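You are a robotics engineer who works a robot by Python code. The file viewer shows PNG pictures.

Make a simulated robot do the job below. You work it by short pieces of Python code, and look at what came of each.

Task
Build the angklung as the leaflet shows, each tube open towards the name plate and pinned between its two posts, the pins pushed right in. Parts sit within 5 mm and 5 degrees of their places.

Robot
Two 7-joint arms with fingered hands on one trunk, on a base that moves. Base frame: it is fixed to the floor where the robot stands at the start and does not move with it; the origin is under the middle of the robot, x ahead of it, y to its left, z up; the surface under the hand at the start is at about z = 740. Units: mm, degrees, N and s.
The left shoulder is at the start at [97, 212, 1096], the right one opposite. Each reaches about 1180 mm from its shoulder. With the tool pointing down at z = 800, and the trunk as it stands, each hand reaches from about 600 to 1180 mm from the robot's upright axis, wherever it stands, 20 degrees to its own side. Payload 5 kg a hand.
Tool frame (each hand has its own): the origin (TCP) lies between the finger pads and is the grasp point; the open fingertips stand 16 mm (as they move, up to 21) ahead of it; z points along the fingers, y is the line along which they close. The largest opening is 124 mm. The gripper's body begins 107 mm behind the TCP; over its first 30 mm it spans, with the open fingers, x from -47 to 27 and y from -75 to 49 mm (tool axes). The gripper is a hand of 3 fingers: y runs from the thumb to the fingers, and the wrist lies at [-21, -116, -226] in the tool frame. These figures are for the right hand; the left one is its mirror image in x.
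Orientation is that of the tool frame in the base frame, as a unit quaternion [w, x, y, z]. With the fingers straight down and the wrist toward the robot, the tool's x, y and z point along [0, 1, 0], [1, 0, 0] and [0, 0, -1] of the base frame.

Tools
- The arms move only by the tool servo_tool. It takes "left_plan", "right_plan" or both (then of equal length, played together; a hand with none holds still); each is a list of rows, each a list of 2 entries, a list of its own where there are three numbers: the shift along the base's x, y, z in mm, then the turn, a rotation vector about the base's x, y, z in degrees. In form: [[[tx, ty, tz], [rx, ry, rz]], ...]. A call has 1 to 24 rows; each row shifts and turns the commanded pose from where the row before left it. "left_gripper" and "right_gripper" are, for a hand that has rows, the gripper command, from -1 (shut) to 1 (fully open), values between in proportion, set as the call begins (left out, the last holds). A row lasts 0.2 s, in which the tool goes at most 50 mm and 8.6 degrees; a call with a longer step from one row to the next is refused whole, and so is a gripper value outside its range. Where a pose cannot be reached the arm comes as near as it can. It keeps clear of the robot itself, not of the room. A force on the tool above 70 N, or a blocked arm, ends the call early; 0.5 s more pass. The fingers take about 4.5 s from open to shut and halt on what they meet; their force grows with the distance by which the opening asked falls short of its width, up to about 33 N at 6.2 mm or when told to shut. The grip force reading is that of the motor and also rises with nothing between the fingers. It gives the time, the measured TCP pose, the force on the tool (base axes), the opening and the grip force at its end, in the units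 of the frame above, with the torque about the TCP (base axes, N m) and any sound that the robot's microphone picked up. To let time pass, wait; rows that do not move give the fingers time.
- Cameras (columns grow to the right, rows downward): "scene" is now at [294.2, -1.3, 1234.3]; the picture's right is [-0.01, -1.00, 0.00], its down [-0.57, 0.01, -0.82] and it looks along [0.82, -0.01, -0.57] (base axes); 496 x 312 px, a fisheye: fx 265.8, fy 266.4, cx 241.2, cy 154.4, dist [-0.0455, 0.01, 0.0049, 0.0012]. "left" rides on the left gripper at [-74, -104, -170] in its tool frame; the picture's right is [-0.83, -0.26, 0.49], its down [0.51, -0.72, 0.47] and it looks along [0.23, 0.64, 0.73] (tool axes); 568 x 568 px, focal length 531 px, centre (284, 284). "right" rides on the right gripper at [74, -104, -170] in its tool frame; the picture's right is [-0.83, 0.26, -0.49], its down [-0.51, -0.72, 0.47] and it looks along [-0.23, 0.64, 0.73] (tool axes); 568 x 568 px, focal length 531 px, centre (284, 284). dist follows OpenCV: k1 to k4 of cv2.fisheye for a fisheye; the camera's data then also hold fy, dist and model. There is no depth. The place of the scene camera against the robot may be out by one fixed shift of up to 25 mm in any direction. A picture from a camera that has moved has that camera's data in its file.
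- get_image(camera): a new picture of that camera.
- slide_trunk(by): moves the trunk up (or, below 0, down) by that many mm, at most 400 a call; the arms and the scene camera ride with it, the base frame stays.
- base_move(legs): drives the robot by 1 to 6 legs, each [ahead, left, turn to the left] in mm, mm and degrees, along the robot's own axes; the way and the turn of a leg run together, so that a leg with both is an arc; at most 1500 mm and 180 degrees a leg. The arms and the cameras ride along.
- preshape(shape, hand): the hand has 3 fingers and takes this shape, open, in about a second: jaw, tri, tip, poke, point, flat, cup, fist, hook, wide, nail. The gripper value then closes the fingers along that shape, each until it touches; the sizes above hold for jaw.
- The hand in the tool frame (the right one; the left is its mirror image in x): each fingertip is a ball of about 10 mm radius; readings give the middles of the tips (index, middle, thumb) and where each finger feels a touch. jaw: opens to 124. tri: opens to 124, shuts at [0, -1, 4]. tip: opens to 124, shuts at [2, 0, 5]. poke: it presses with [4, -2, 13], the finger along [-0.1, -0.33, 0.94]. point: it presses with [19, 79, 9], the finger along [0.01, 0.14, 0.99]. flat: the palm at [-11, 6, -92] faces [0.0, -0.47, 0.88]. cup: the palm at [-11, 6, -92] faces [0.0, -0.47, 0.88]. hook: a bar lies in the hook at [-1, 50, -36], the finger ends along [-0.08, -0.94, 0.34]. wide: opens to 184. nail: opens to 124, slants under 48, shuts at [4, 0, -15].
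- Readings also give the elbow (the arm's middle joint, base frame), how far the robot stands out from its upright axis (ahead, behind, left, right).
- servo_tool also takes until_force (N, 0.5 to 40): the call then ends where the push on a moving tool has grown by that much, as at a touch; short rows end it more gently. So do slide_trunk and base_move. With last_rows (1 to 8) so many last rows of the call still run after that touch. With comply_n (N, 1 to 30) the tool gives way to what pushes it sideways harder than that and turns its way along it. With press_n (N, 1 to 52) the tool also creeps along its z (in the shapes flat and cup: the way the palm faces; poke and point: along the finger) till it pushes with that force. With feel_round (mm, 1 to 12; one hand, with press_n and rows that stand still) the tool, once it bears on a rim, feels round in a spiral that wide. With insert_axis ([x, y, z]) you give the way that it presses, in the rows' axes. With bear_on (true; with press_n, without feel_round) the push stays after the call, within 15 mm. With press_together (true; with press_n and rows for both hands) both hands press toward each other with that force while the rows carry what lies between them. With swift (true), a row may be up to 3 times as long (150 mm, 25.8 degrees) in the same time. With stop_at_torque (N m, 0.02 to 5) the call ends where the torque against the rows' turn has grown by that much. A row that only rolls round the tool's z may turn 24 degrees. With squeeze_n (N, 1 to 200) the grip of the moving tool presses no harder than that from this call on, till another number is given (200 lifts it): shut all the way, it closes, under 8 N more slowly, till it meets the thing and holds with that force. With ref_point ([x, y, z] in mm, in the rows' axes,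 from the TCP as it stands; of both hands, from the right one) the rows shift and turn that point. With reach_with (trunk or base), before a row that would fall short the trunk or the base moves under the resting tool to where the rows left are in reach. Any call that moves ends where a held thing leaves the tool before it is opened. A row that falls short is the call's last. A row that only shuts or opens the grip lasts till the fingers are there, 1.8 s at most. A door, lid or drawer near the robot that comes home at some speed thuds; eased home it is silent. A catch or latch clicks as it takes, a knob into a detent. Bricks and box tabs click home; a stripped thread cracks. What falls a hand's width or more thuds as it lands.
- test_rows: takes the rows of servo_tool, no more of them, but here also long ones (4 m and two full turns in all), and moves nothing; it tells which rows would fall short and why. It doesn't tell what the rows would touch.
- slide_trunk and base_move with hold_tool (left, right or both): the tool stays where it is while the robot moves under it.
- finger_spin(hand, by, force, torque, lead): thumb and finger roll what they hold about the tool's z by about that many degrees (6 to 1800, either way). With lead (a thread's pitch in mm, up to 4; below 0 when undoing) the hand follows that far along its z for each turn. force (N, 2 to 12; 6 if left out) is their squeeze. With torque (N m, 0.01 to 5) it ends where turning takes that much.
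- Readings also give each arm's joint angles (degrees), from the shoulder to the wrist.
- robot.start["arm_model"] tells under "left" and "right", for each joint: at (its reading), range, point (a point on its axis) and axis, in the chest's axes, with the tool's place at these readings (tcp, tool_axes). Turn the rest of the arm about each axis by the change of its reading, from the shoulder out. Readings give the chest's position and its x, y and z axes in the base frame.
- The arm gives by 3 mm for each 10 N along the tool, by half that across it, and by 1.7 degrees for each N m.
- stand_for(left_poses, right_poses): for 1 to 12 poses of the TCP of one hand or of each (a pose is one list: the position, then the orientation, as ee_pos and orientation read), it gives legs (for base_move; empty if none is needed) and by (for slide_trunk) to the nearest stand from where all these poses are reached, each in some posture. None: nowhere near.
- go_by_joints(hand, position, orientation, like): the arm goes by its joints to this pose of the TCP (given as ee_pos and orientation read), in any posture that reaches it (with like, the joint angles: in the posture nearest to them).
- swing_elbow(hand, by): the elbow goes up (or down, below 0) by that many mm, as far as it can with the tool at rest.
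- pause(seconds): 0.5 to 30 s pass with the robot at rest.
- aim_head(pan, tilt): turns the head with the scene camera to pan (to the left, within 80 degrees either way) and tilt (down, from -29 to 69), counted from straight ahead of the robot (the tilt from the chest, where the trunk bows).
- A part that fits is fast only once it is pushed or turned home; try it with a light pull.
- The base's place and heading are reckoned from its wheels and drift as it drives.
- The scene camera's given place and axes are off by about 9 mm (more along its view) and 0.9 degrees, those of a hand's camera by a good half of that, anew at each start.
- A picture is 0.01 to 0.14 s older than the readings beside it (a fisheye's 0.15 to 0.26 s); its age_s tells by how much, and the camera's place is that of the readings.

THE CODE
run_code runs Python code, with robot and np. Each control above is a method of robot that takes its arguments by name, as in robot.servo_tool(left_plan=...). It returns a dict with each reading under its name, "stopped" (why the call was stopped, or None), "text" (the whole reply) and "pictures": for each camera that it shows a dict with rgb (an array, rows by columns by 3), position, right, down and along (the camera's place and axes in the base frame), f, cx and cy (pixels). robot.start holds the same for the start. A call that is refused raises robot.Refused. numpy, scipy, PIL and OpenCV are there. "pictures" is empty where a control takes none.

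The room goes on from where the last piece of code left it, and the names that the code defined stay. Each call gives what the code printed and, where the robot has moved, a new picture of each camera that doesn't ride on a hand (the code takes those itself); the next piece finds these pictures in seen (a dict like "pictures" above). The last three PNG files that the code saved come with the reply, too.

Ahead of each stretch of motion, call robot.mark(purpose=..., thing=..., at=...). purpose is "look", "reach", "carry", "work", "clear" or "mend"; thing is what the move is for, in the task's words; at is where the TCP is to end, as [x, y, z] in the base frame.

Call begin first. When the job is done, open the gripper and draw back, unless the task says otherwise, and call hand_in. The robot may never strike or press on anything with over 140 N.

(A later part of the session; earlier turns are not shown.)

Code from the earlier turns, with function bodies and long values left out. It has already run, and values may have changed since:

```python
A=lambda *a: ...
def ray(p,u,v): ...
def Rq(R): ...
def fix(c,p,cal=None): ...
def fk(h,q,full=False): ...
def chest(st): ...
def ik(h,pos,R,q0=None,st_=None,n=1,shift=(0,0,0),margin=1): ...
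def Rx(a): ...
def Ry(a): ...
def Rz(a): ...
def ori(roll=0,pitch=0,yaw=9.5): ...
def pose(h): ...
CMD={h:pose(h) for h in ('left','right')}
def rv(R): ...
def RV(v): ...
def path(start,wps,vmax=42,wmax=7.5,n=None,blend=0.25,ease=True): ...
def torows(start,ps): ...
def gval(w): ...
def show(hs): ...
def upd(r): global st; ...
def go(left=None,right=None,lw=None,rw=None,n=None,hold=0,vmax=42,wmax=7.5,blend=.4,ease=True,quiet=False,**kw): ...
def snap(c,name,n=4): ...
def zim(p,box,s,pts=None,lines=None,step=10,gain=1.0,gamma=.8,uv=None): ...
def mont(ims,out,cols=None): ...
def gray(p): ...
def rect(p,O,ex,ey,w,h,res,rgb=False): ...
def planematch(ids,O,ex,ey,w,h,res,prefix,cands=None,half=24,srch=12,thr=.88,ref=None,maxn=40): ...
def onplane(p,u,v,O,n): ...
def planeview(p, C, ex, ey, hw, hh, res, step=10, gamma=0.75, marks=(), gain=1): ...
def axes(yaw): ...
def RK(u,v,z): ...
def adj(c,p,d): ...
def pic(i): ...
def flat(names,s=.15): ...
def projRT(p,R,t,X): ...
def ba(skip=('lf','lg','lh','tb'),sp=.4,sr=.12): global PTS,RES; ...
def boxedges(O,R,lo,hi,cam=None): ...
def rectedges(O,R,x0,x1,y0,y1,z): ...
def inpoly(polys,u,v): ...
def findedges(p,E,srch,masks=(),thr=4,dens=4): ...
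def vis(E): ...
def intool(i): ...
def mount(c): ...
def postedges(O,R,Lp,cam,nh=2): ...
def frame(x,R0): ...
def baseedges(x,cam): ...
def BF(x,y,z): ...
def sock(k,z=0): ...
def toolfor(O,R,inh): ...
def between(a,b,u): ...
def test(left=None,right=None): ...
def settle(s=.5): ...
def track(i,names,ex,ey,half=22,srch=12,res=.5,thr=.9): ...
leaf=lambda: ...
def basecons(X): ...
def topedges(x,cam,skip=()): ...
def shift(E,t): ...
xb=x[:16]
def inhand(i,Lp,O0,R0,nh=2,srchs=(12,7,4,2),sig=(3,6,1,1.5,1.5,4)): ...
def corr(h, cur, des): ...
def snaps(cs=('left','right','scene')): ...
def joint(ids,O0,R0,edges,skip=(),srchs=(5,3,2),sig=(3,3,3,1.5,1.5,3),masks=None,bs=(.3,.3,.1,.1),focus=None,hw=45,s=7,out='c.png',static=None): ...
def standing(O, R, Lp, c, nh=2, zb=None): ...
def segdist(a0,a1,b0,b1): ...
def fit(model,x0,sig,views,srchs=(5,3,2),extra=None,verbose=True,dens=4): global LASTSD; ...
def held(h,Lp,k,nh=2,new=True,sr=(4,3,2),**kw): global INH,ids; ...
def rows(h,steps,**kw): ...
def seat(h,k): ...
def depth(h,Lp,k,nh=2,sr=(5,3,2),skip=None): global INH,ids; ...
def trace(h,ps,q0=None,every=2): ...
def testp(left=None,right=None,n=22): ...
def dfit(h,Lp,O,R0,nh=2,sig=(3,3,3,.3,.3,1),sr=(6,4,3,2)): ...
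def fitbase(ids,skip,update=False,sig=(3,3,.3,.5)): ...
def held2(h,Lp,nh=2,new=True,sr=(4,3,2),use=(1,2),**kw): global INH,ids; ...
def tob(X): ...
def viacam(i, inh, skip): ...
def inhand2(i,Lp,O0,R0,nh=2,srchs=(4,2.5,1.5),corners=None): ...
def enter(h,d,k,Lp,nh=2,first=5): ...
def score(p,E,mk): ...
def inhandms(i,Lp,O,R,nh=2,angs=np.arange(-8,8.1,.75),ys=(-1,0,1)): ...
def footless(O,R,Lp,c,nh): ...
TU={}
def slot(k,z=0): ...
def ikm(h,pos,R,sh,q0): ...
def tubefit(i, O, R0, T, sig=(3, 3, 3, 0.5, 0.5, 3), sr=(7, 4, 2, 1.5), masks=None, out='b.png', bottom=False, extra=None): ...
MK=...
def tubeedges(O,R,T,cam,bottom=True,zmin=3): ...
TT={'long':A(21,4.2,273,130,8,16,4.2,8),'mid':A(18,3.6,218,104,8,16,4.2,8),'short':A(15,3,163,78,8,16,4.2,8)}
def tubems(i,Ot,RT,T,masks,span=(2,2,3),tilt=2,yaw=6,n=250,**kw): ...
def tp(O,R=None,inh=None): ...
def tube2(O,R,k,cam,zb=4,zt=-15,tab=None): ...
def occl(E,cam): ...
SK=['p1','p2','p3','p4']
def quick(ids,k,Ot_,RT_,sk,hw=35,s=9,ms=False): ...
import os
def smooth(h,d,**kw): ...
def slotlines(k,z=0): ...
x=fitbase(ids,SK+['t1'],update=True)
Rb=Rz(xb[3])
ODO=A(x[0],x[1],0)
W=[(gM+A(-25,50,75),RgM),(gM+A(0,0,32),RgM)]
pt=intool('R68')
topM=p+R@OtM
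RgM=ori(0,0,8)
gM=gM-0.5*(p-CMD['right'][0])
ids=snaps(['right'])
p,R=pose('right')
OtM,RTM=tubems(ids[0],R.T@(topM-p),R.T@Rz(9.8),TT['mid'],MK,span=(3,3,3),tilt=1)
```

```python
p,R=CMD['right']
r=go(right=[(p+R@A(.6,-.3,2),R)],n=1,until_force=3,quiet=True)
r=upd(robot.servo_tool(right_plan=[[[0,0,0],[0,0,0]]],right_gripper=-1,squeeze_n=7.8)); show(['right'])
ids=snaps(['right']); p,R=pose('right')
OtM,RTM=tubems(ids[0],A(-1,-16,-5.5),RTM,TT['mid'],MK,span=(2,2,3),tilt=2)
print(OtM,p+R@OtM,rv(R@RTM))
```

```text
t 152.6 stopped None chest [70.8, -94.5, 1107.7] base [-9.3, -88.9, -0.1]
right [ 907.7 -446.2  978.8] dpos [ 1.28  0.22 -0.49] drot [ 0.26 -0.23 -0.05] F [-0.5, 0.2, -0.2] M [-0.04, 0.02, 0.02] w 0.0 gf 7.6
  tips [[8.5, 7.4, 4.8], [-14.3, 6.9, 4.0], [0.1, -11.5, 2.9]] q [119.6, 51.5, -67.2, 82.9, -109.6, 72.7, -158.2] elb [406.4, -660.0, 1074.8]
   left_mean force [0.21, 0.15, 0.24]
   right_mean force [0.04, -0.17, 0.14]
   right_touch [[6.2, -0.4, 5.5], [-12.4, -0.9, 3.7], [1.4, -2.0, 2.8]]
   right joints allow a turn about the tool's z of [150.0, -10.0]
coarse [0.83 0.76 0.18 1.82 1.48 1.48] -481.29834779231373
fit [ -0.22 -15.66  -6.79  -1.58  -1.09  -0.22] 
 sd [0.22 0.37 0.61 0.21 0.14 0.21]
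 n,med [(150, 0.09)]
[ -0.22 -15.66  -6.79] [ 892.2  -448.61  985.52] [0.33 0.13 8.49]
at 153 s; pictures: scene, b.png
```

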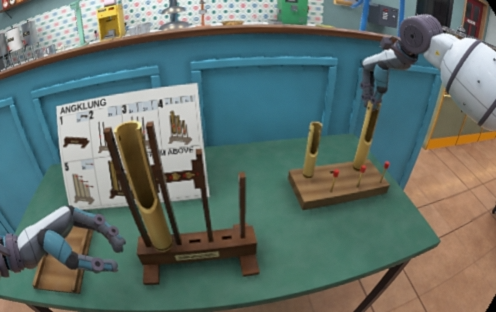

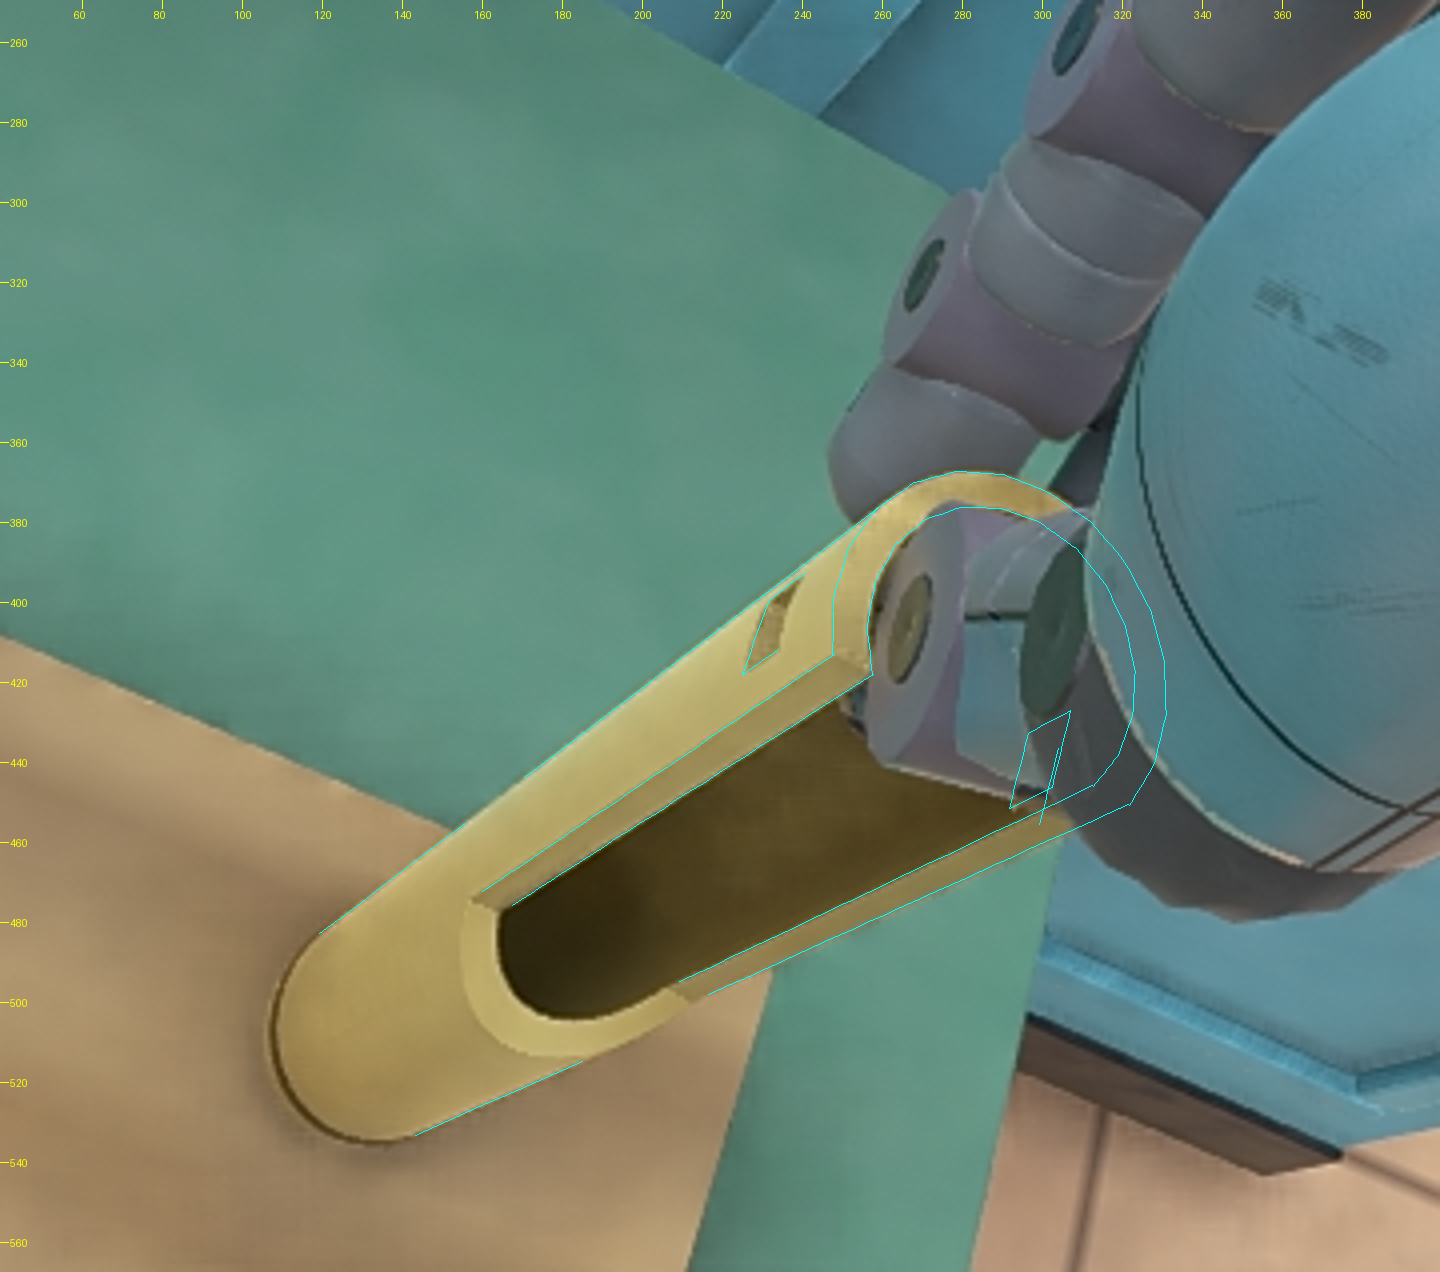

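```python
for k,H in (('long',270),('mid',215),('short',160)): TT[k][2]=H
def quick(ids,k,Ot_,RT_,sk,hw=35,s=9,ms=False,tab=True,mk=None):
    H=TT[k][2]; mk=mk or MK
    if ms: Ot_,RT_=tubems(ids[1],Ot_,RT_,TT[k],mk,tilt=3)
    else: Ot_,RT_=tubefit(ids[1],Ot_,RT_,TT[k],masks=mk,sr=(4,2.5,1.5),sig=(.5,.5,.5,1,1,1))
    p,R=pose('right'); Oe,Re=p+R@(Ot_-RT_[:,2]*H),R@RT_
    print('kin',tob(Oe),rv(Rb.T@Re))
    def ed(O,R,c): return [(a,b,v and min(a[2],b[2])>xb[2]-2) for a,b,v in occl(tube2(O,R,k,c,zb=0,zt=-18),c)]
    Om,Rm=joint(ids,Oe,Re,ed,skip=SK+sk,srchs=(3,2,1.5),hw=hw,s=s,masks={ids[1]:mk})
    print('tab',tob(Om-Rm[:,2]*18),'top',tob(Om+Rm[:,2]*H))
    return Ot_,RT_,Om,Rm
inhL=(OtM-RTM[:,2]*215,RTM)
robot.mark(purpose='carry',thing='middle tube',at=tp(BF(0,0,0))[0].round(0).tolist())
p0,R0_=CMD['right']; Rnow=R0_@RTM
W=[tp(A(886,-448,876),Rnow),tp(A(775,-385,880)),tp(BF(80,-200,68)),tp(BF(80,0,33)),tp(BF(0,0,27))]
P=path((p0+A(0,0,26),R0_),W,blend=.4,n=22)
for p,R in P:
    b=p+R@inhL[0]; q=tob(b)
    d=[np.hypot(max(abs(q[0])-7,0),max(abs(q[1]-y)-5,0))-18 for y in (33,-33,-99)]
    print(b.round(),q.round(),np.round(d,1),round(np.hypot(*(b-TU['short'][0])[:2])-33),round(np.hypot(b[0]-814,b[1]+421)-25))
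testp(None,[(p0+A(0,0,26),R0_)]+W)
r=rows('right',[(0,0,3)]+[(0,0,4.6)]*5,until_force=5)
ids=snaps(['right'])
OtM,RTM=tubems(ids[0],OtM,RTM,TT['mid'],MK,span=(2,2,3),tilt=2)
p,R=pose('right'); print(OtM,p+R@OtM,rv(R@RTM))
```

```text
[ 889. -449.  809.] [ 183. -483.   15.] [522.7 460.8 400.2] 134 55
[ 888. -448.  833.] [ 182. -483.   39.] [522.1 460.1 399.4] 133 54
[ 883. -446.  864.] [ 178. -480.   69.] [517.6 455.5 394.6] 130 48
[ 863. -435.  877.] [ 160. -466.   82.] [498.9 436.2 374.7] 119 26
[ 834. -418.  878.] [ 134. -444.   83.] [471.  407.6 345.1] 105 -5
[ 805. -401.  879.] [ 108. -422.   84.] [443.5 379.4 316. ] 98 -3
[ 784. -378.  878.] [  91. -396.   84.] [414.5 350.  286.1] 92 28
[ 770. -350.  877.] [  82. -366.   82.] [383.2 318.6 254.7] 83 59
[ 763. -317.  874.] [  81. -332.   80.] [349.7 285.3 221.9] 74 91
[ 757. -283.  871.] [  81. -298.   77.] [316.  252.1 189.3] 75 125
[ 751. -249.  868.] [  80. -263.   73.] [282.5 219.1 157.5] 86 158
[ 745. -215.  864.] [  80. -229.   70.] [249.4 186.7 127. ] 105 192
[ 739. -181.  860.] [  80. -195.   66.] [216.6 155.1  98.7] 129 226
[ 734. -148.  855.] [  80. -161.   61.] [184.4 124.8  74.5] 156 260
[ 728. -114.  850.] [  80. -127.   55.] [153.1  96.9  58.4] 185 294
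[722. -81. 844.] [ 80. -93.  49.] [123.1  73.2  55. ] 215 328
[717. -47. 838.] [ 80. -59.  43.] [95.3 57.9 63.1] 246 361
[711. -14. 832.] [ 80. -25.  37.] [71.9 54.7 82.1] 278 395
[694.   5. 827.] [67. -4. 33.] [49.6 46.3 90. ] 302 417
[664.   4. 824.] [36.  0. 30.] [22.4 22.4 80.4] 318 425
[640.  -0. 822.] [12.  0. 28.] [10.5 10.5 76.1] 329 430
[628.  -2. 821.] [ 0.  0. 27.] [10. 10. 76.] 334 433
every row is in reach
right fingertips at the last pose, as now bent (base frame): [[649.0, 11.0, 1025.0], [652.0, -12.0, 1026.0], [632.0, 0.0, 1027.0]]
t 154.3 stopped None chest [70.8, -94.5, 1107.7] base [-9.3, -88.9, -0.1]
right [ 905.2 -445.9 1004.7] dpos [-1.22  0.52 -0.59] drot [ 0.26 -0.23 -0.05] F [0.0, 0.5, -0.8] M [0.01, -0.02, 0.0] w 0.0 gf 7.8
  tips [[8.9, 6.6, 5.4], [-15.0, 6.9, 4.7], [0.1, -11.5, 2.9]] q [121.4, 51.0, -66.5, 82.3, -108.9, 74.8, -158.7] elb [413.0, -660.3, 1088.0]
   right_touch [[5.3, 0.4, 4.9], [-12.4, -1.2, 3.6], [2.4, -2.6, 2.1]]
   right joints allow a turn about the tool's z of [140.0, -10.0]
coarse [ 0.36 -0.04 -1.55  1.19  0.63 -0.38] -484.56750525578457
fit [ -0.1  -15.6   -7.33  -0.27  -0.1    0.28] 
 sd [0.21 0.34 0.57 0.2  0.13 0.21]
 n,med [(156, 0.09)]
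[ -0.1  -15.6   -7.33] [ 889.73 -448.19 1011.96] [0.8  1.08 8.6 ]
at 154 s; pictures: scene, b.png
```

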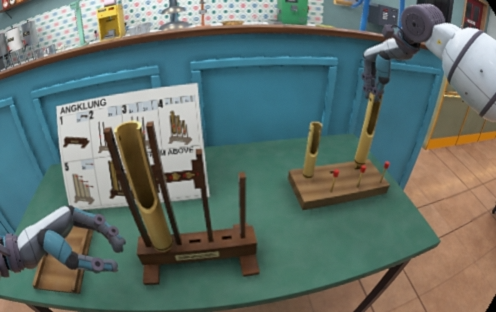

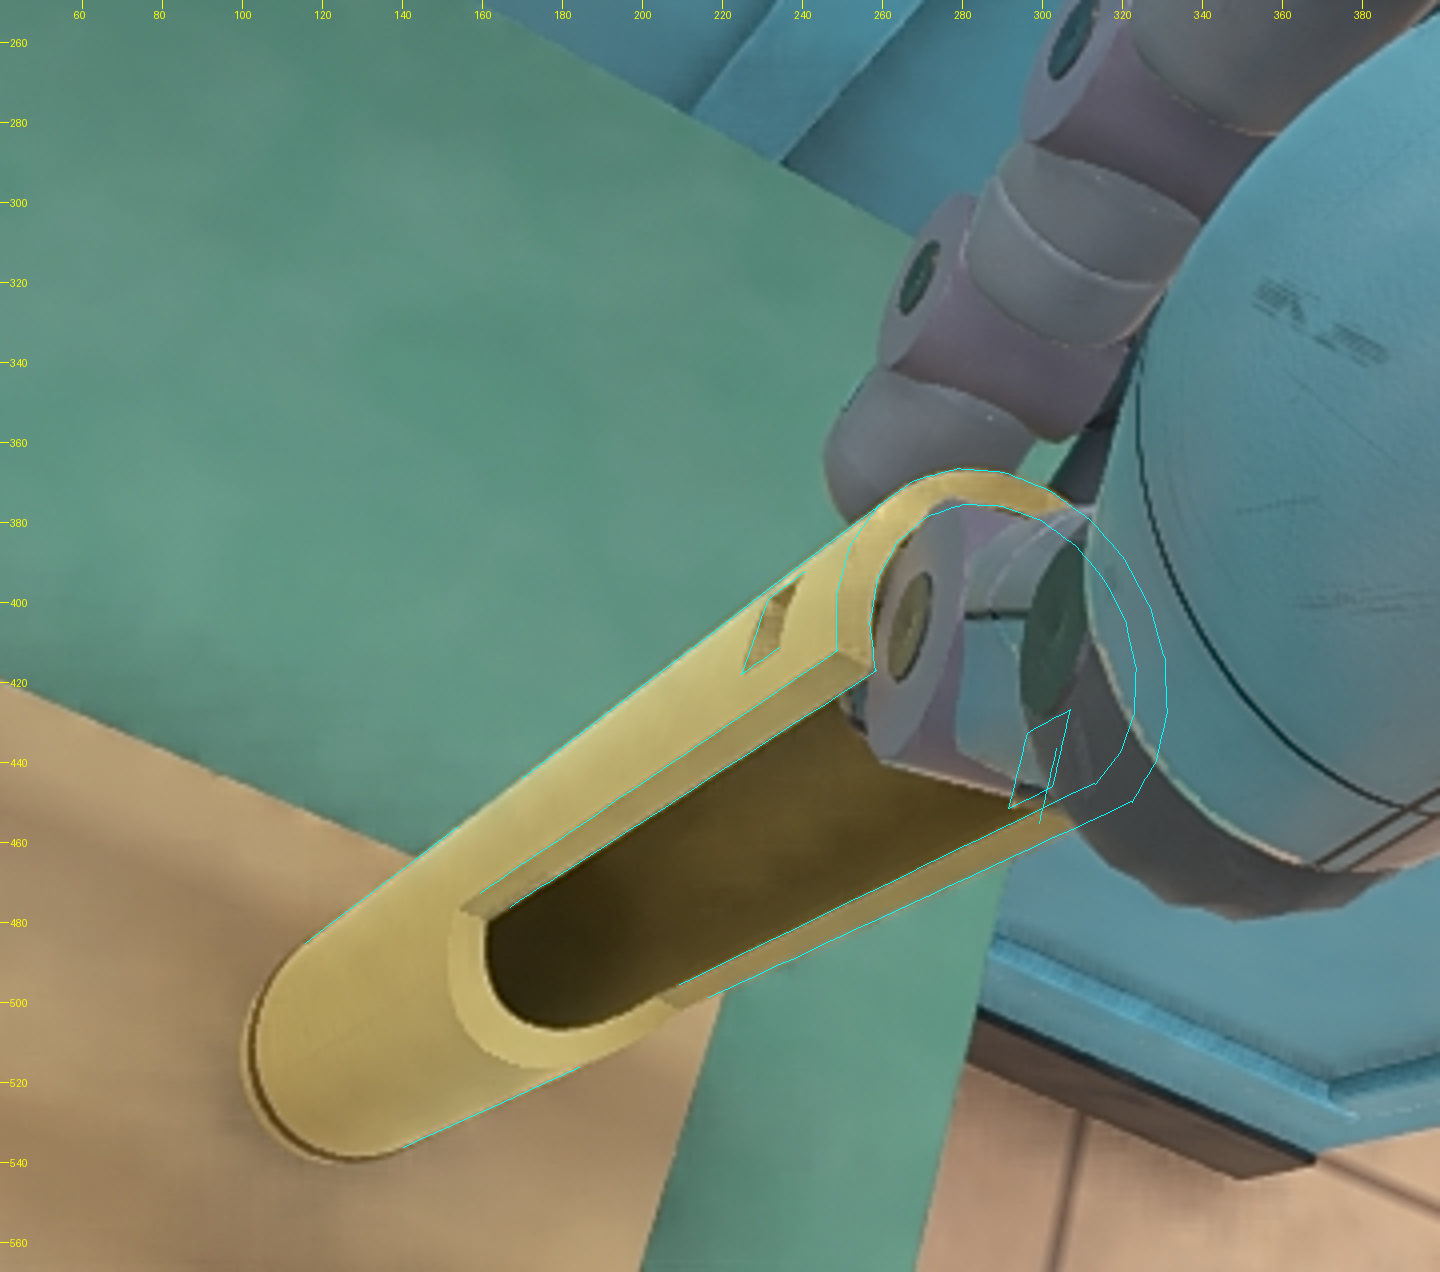

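```python
inhL=(OtM-RTM[:,2]*215,RTM); Rnow=CMD['right'][1]@RTM; Rend=ori(0,0,9)@RTM
W=[tp(A(884,-446,876),Rnow),tp(A(775,-385,880),Rnow),tp(BF(80,-200,68),Rend),tp(BF(80,0,33),Rend),tp(BF(0,0,25),Rend)]
r=go(right=W,n=24)
ids=snaps(); print(ids)
OtM,RTM,Om,Rm=quick(ids,'mid',OtM,RTM,['t1','t2'],ms=True)
```

```text
t 159.5 stopped None chest [70.8, -94.4, 1107.7] base [-9.3, -88.9, -0.1]
right [ 646.7   -0.1 1025. ] dpos [-1.87  1.43 -1.99] drot [ 0.35 -0.3   0.08] F [-0.1, -0.6, -0.5] M [0.01, -0.01, 0.03] w 0.0 gf 8.3
  tips [[8.9, 6.6, 5.4], [-15.0, 6.6, 3.9], [0.4, -9.9, 2.7]] q [128.3, 23.5, -72.7, 116.8, -117.0, 99.5, -102.3] elb [538.4, -470.0, 1127.2]
   right_touch [[6.2, 0.8, 5.2], [-10.4, -0.8, 4.2], [2.3, -1.8, 2.4]]
   right joints allow a turn about the tool's z of [300.0, -60.0]
['L75', 'R75', 'S75']
coarse [ 0.59  0.93  1.8   2.09 -0.19  2.76] -506.8588419204062
fit [  0.14 -14.78  -6.5   -1.39  -0.78  -0.96] 
 sd [0.21 0.36 0.59 0.21 0.14 0.24]
 n,med [(156, 0.19)]
kin [-2.08 -0.37 22.1 ] [ 0.03  1.62 -1.67]
 n,med [(250, 0.15), (173, 0.18), (151, 0.32)]
in base frame [-0.81 -1.52 23.5 ] rot [-0.11  1.63 -1.56] view shifts [ 0.35  0.51 -1.15 -0.86 -0.34  0.69  0.03 -1.18 -0.55]
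tab [-1.32 -1.55  5.51] top [  5.31  -1.2  238.41]
at 160 s; pictures: scene, b.png, c.png
```

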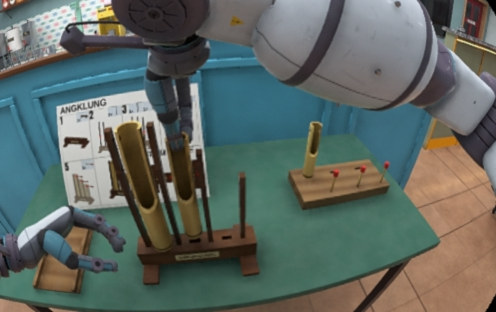

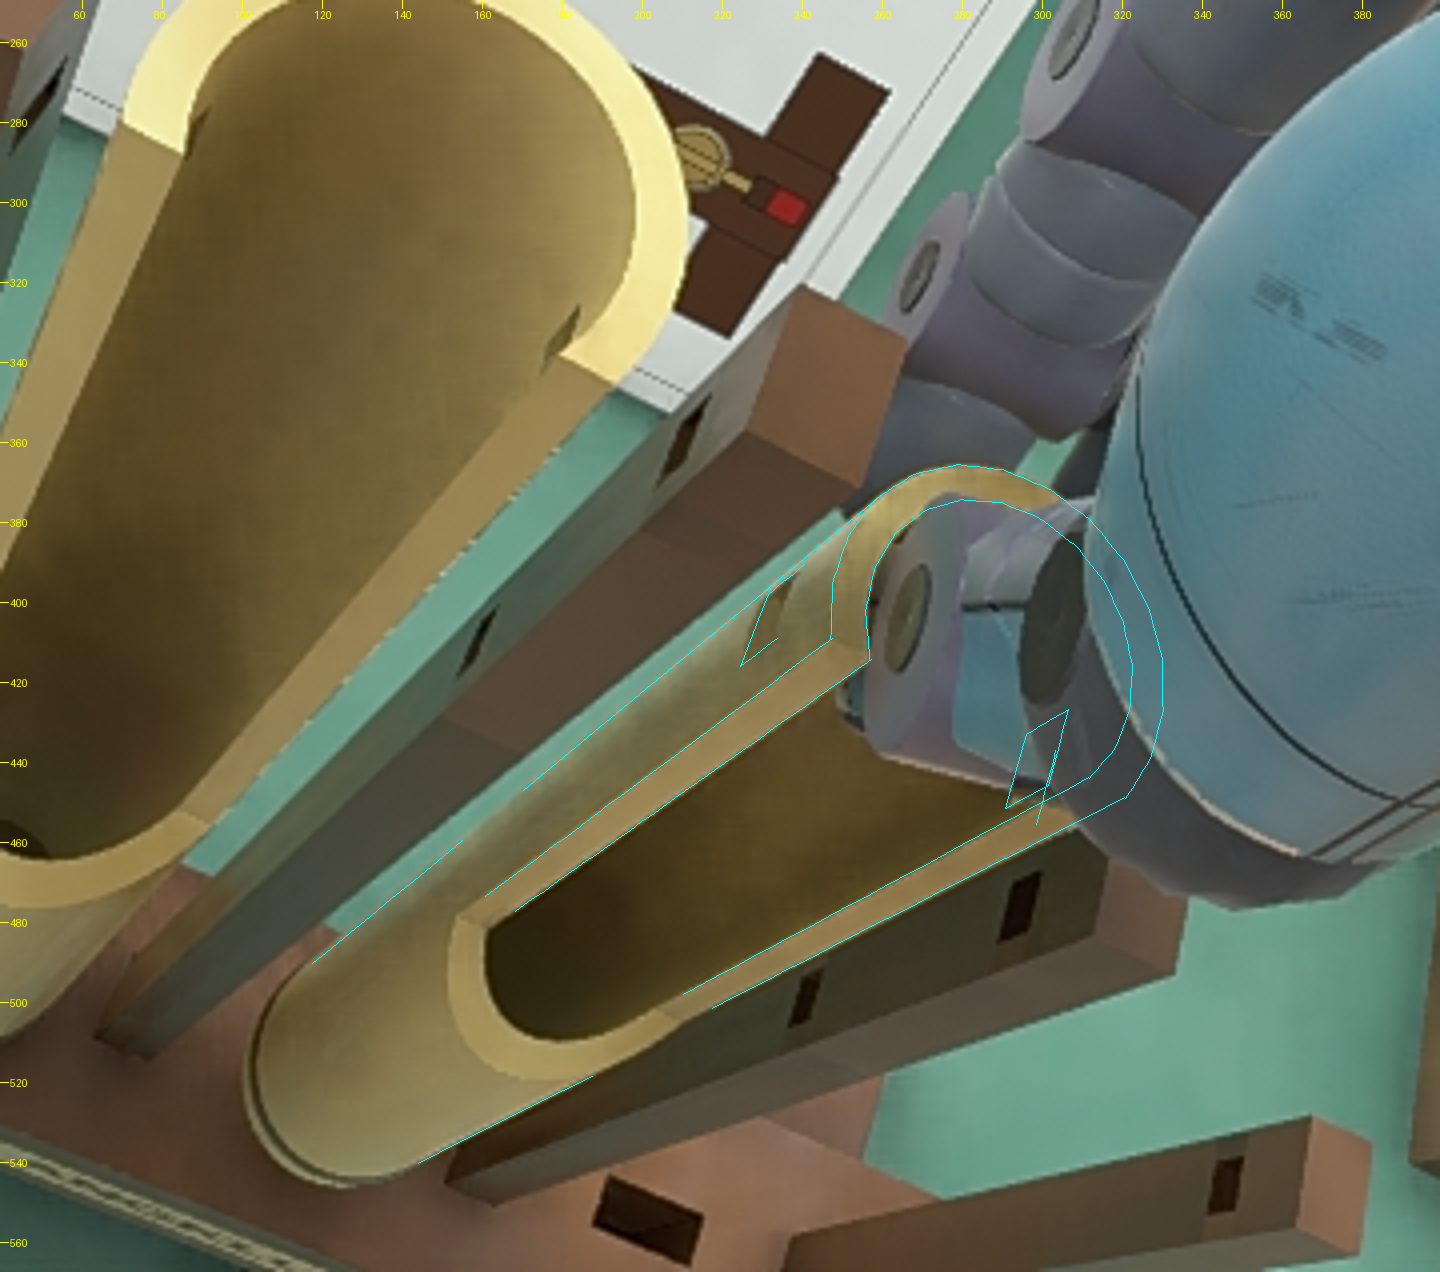

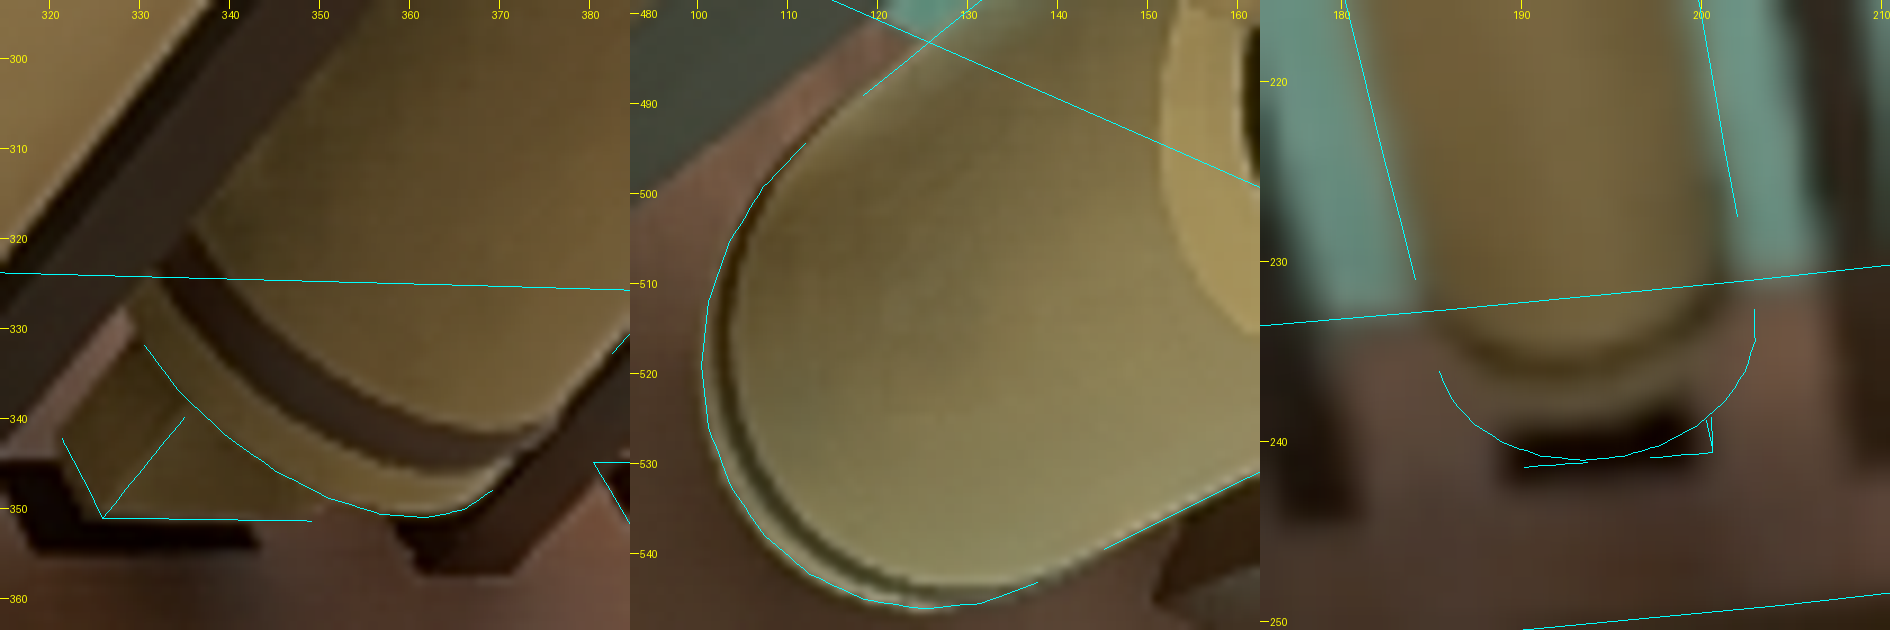

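```python
upd(robot.pause(seconds=0.5)); ids=snaps()
OtM,RTM,Om,Rm=quick(ids,'mid',OtM,RTM,['t1','t2'])
t=corr('right',(Om,Rm),(BF(0,0,20.5),Rb@Ry(.5)))
r=go(right=[t],n=5,vmax=2,wmax=.5)
ids=snaps(); print(ids)
OtM,RTM,Om,Rm=quick(ids,'mid',OtM,RTM,['t1','t2']); os.remove('b.png')
pL=pic(ids[0]); zim(pL,(305,320,365,365),14,lines=slotlines(2),gain=1.5).save('a.png')
```

```text
fit [  0.21 -15.04  -6.38  -0.96  -0.22  -0.03] 
 sd [0.13 0.22 0.35 0.17 0.12 0.23]
 n,med [(150, 0.21)]
kin [ 0.51 -2.02 22.  ] [-0.41  0.91 -1.56]
 n,med [(248, 0.16), (171, 0.19), (153, 0.27)]
in base frame [ 0.38 -1.42 23.3 ] rot [-0.07  1.11 -1.36] view shifts [-0.25  1.12 -0.66  1.55  0.21 -0.22 -0.31 -0.38 -0.8 ]
tab [ 0.03 -1.44  5.31] top [  4.53  -1.2  238.26]
t 161.4 stopped None chest [71.0, -95.8, 1107.4] base [-9.3, -88.9, -0.1]
right [ 644.2    0.4 1023.6] dpos [-1.56  0.83 -0.78] drot [-0.05  0.03 -0.22] F [0.0, 0.2, 0.1] M [0.02, 0.04, -0.01] w 0.0 gf 7.6
  tips [[8.9, 6.6, 5.4], [-14.4, 6.5, 4.1], [0.5, -10.9, 2.7]] q [128.3, 23.6, -72.7, 117.4, -117.2, 99.0, -102.8] elb [538.7, -466.8, 1129.3]
   right_touch [[7.2, -1.0, 4.7], [-11.6, -1.4, 4.1], [2.4, -2.3, 4.5]]
   right joints allow a turn about the tool's z of [300.0, -60.0]
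['L77', 'R77', 'S77']
fit [  0.7  -15.12  -6.26  -0.04  -0.11   0.74] 
 sd [0.14 0.22 0.35 0.17 0.12 0.24]
 n,med [(150, 0.2)]
kin [-0.23 -1.42 20.33] [-0.56  0.38 -1.33]
 n,med [(245, 0.16), (200, 0.2), (144, 0.23)]
in base frame [ 0.84 -1.62 19.68] rot [-0.47  0.39 -1.43] view shifts [ 0.21 -1.05  0.63  0.52 -0.39  0.31 -0.17 -0.64 -0.52]
tab [ 0.71 -1.77  1.68] top [  2.31   0.14 234.67]
at 161 s; pictures: scene, c.png, a.png
```

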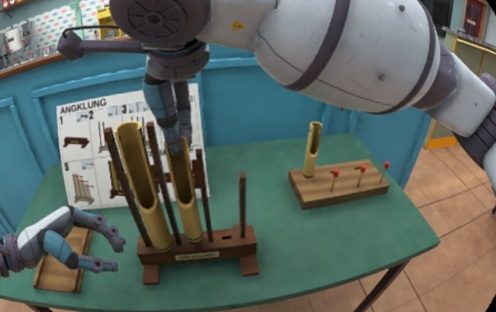

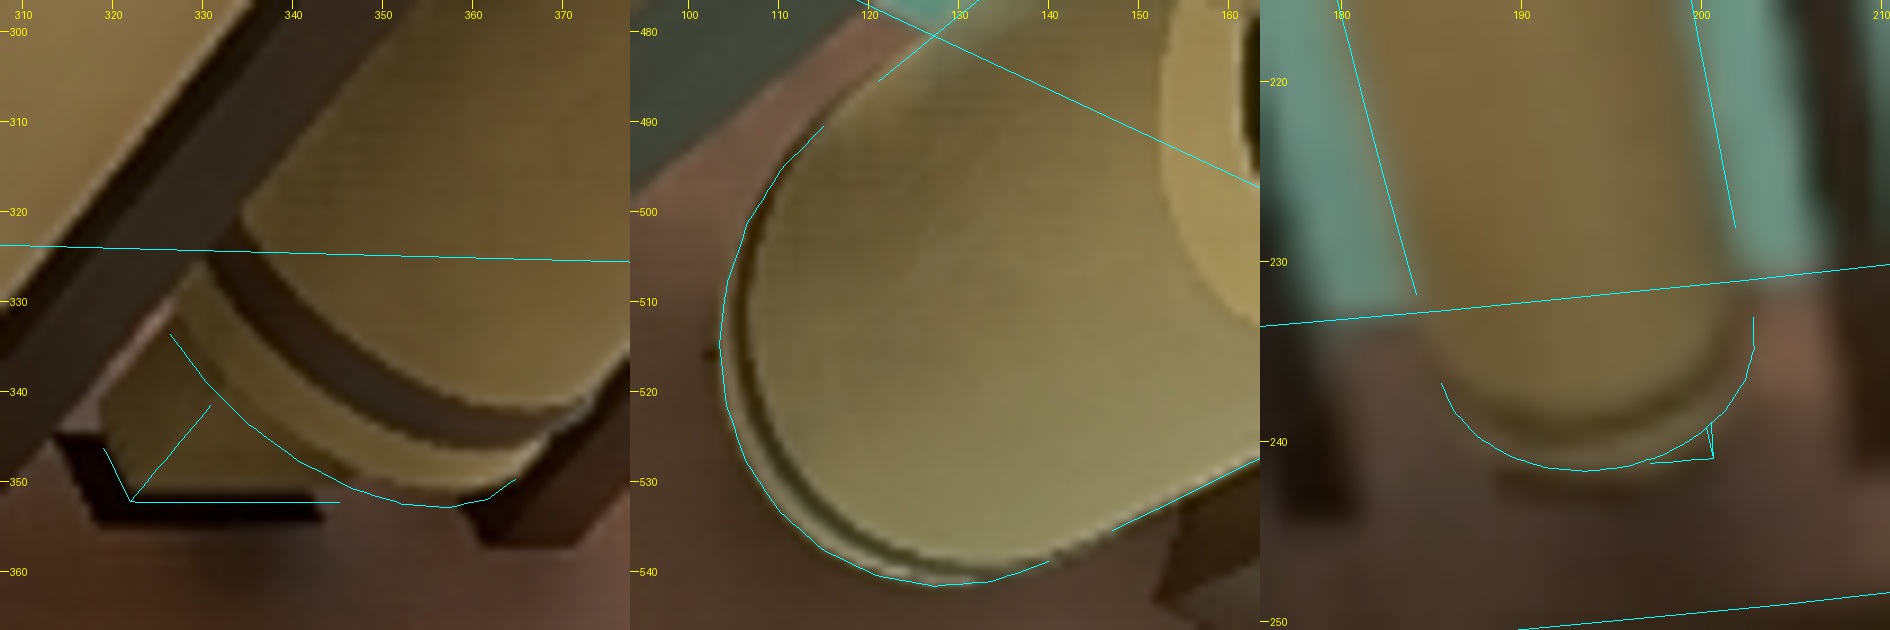

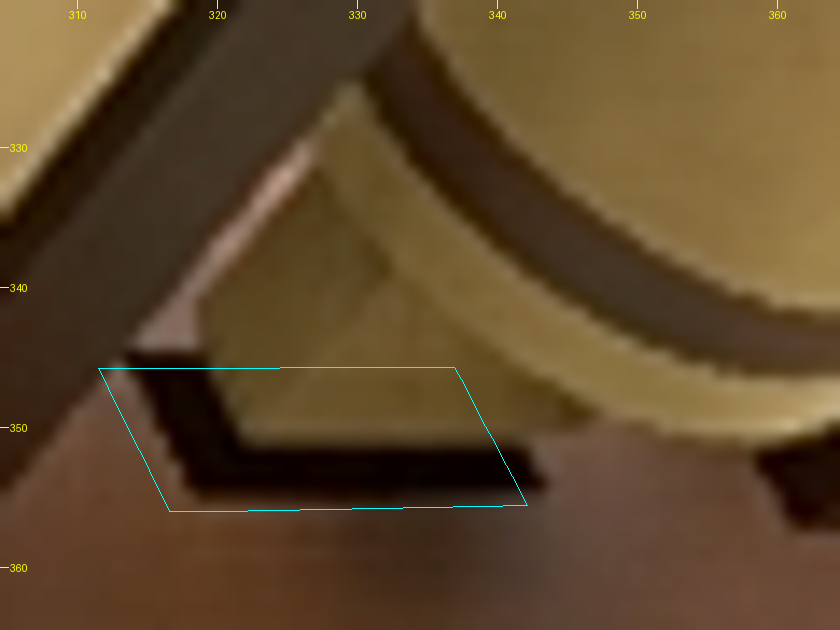

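```python
r=rows('right',[Rb@A(0,.5,-.3),Rb@A(0,.5,-.6)]+[(0,0,-1)]*7,until_force=2.5)
ids=snaps(); print(ids)
OtM,RTM,Om,Rm=quick(ids,'mid',OtM,RTM,['t1','t2']); os.remove('b.png')
pL=pic(ids[0]); zim(pL,(305,320,365,365),14,lines=slotlines(2),gain=1.5).save('a.png')
```

```text
t 163.6 stopped None chest [71.0, -95.7, 1107.4] base [-9.3, -88.9, -0.1]
right [ 644.6    1.1 1017.8] dpos [-0.99  0.55  1.32] drot [-0.05  0.03 -0.22] F [0.2, -0.1, -1.0] M [0.0, -0.01, 0.01] w 0.0 gf 7.3
  tips [[8.9, 6.6, 5.4], [-14.4, 6.5, 4.1], [0.5, -10.9, 2.7]] q [127.8, 23.6, -73.2, 117.5, -117.8, 98.7, -102.6] elb [537.9, -467.3, 1121.8]
   right_touch [[6.1, 0.0, 4.8], [-10.6, -1.7, 4.6], [3.0, -2.1, 4.4]]
   right joints allow a turn about the tool's z of [300.0, -60.0]
['L78', 'R78', 'S78']
fit [  0.92 -15.5   -7.19   2.53   2.44  -2.25] 
 sd [0.14 0.22 0.35 0.19 0.14 0.26]
 n,med [(172, 0.5)]
kin [-9.77  8.13 15.84] [1.79 2.95 0.96]
 n,med [(204, 0.38), (163, 0.25), (126, 0.36)]
in base frame [-10.64   9.04  13.97] rot [2.13 3.71 1.16] view shifts [ 0.07 -0.37  1.07  0.57 -0.69  0.77 -0.32 -0.83 -0.29]
tab [-11.81   9.7   -3.98] top [  3.36   1.19 228.37]
at 164 s; pictures: scene, c.png, a.png
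```

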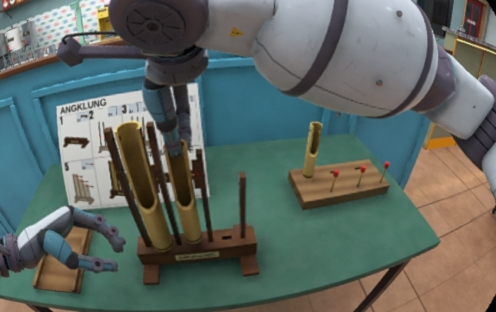

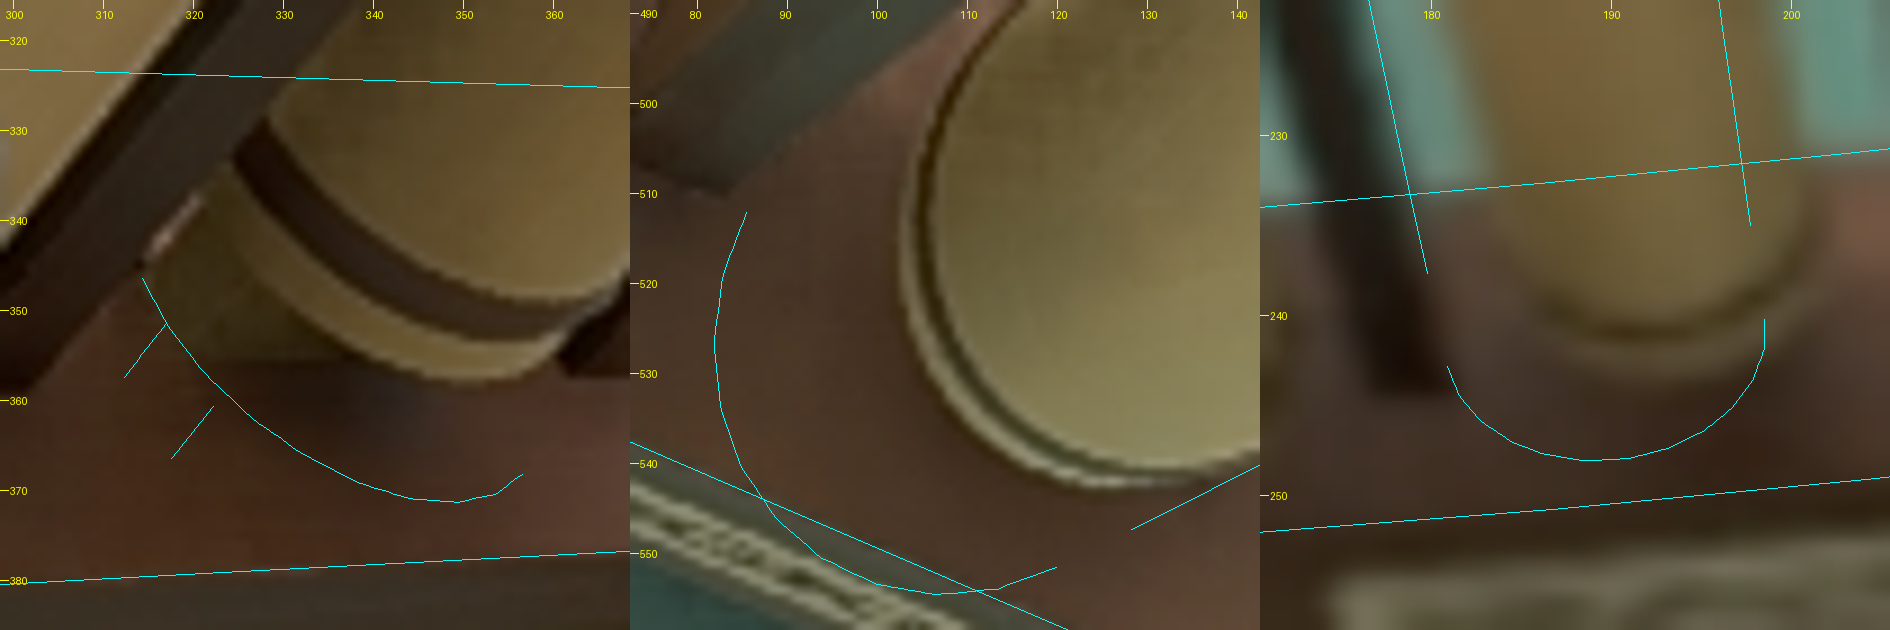

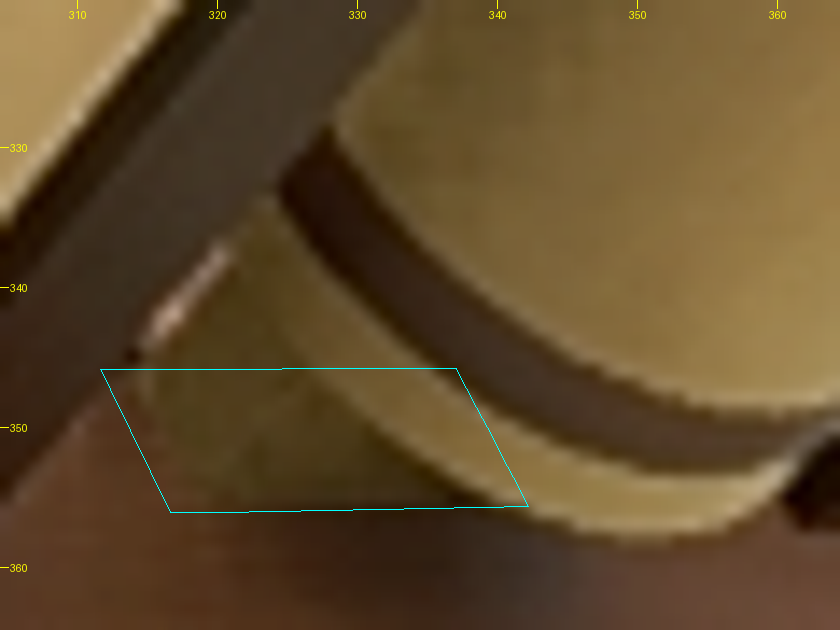

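```python
r=rows('right',[Rb@A(-.7,0,-2)]*3+[(0,0,-1.2)]*9,until_force=3)
ids=snaps(); print(ids)
p,R=pose('right')
OtM,RTM,Om,Rm=quick(ids,'mid',A(.5,-15.1,-6.3),R.T@Rb,['t1','t2'],ms=True)
```

```text
t 166.9 stopped stopped in row 12 (right hand): the force on the tool changed by as much as was asked; the commanded pose now lies on the row's line, as far along as the tool got chest [70.8, -95.7, 1107.5] base [-9.3, -88.9, -0.1]
right [ 643.3    0.8 1002.2] dpos [-0.22  0.59  2.52] drot [-0.05  0.03 -0.22] F [-0.5, -0.9, 0.6] M [-0.01, 0.02, -0.01] w 0.0 gf 7.9
  tips [[8.9, 6.6, 5.4], [-14.4, 6.5, 4.1], [0.5, -10.9, 2.7]] q [126.8, 24.0, -74.1, 118.5, -119.0, 98.1, -102.0] elb [536.9, -472.0, 1113.7]
   right_touch [[6.4, -0.2, 4.5], [-10.9, -0.8, 3.5], [3.7, -2.0, 3.1]]
   right joints allow a turn about the tool's z of [290.0, -60.0]
   stopped in row 12 (right hand) the force on the tool changed by as much as was asked; the commanded pose now lies on the row's line, as far along as the tool got
['L79', 'R79', 'S79']
coarse [ 0.48 -0.46 -0.47  1.87  1.04  0.56] -506.4306315216631
fit [  0.36 -15.2   -6.31  -1.65  -1.21   0.55] 
 sd [0.22 0.37 0.6  0.22 0.14 0.24]
 n,med [(150, 0.2)]
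kin [-0.44  0.36 -1.04] [-0.14  0.21 -1.12]
 n,med [(286, 0.2), (202, 0.21), (138, 0.24)]
in base frame [ 0.43 -1.12 -1.27] rot [-0.22  0.06 -1.04] view shifts [ 0.16 -1.18  0.82 -0.68 -0.56 -0.56 -0.27 -0.09 -0.58]
tab [  0.41  -1.19 -19.27] top [  0.67  -0.3  213.72]
at 167 s; pictures: scene, b.png, c.png
```

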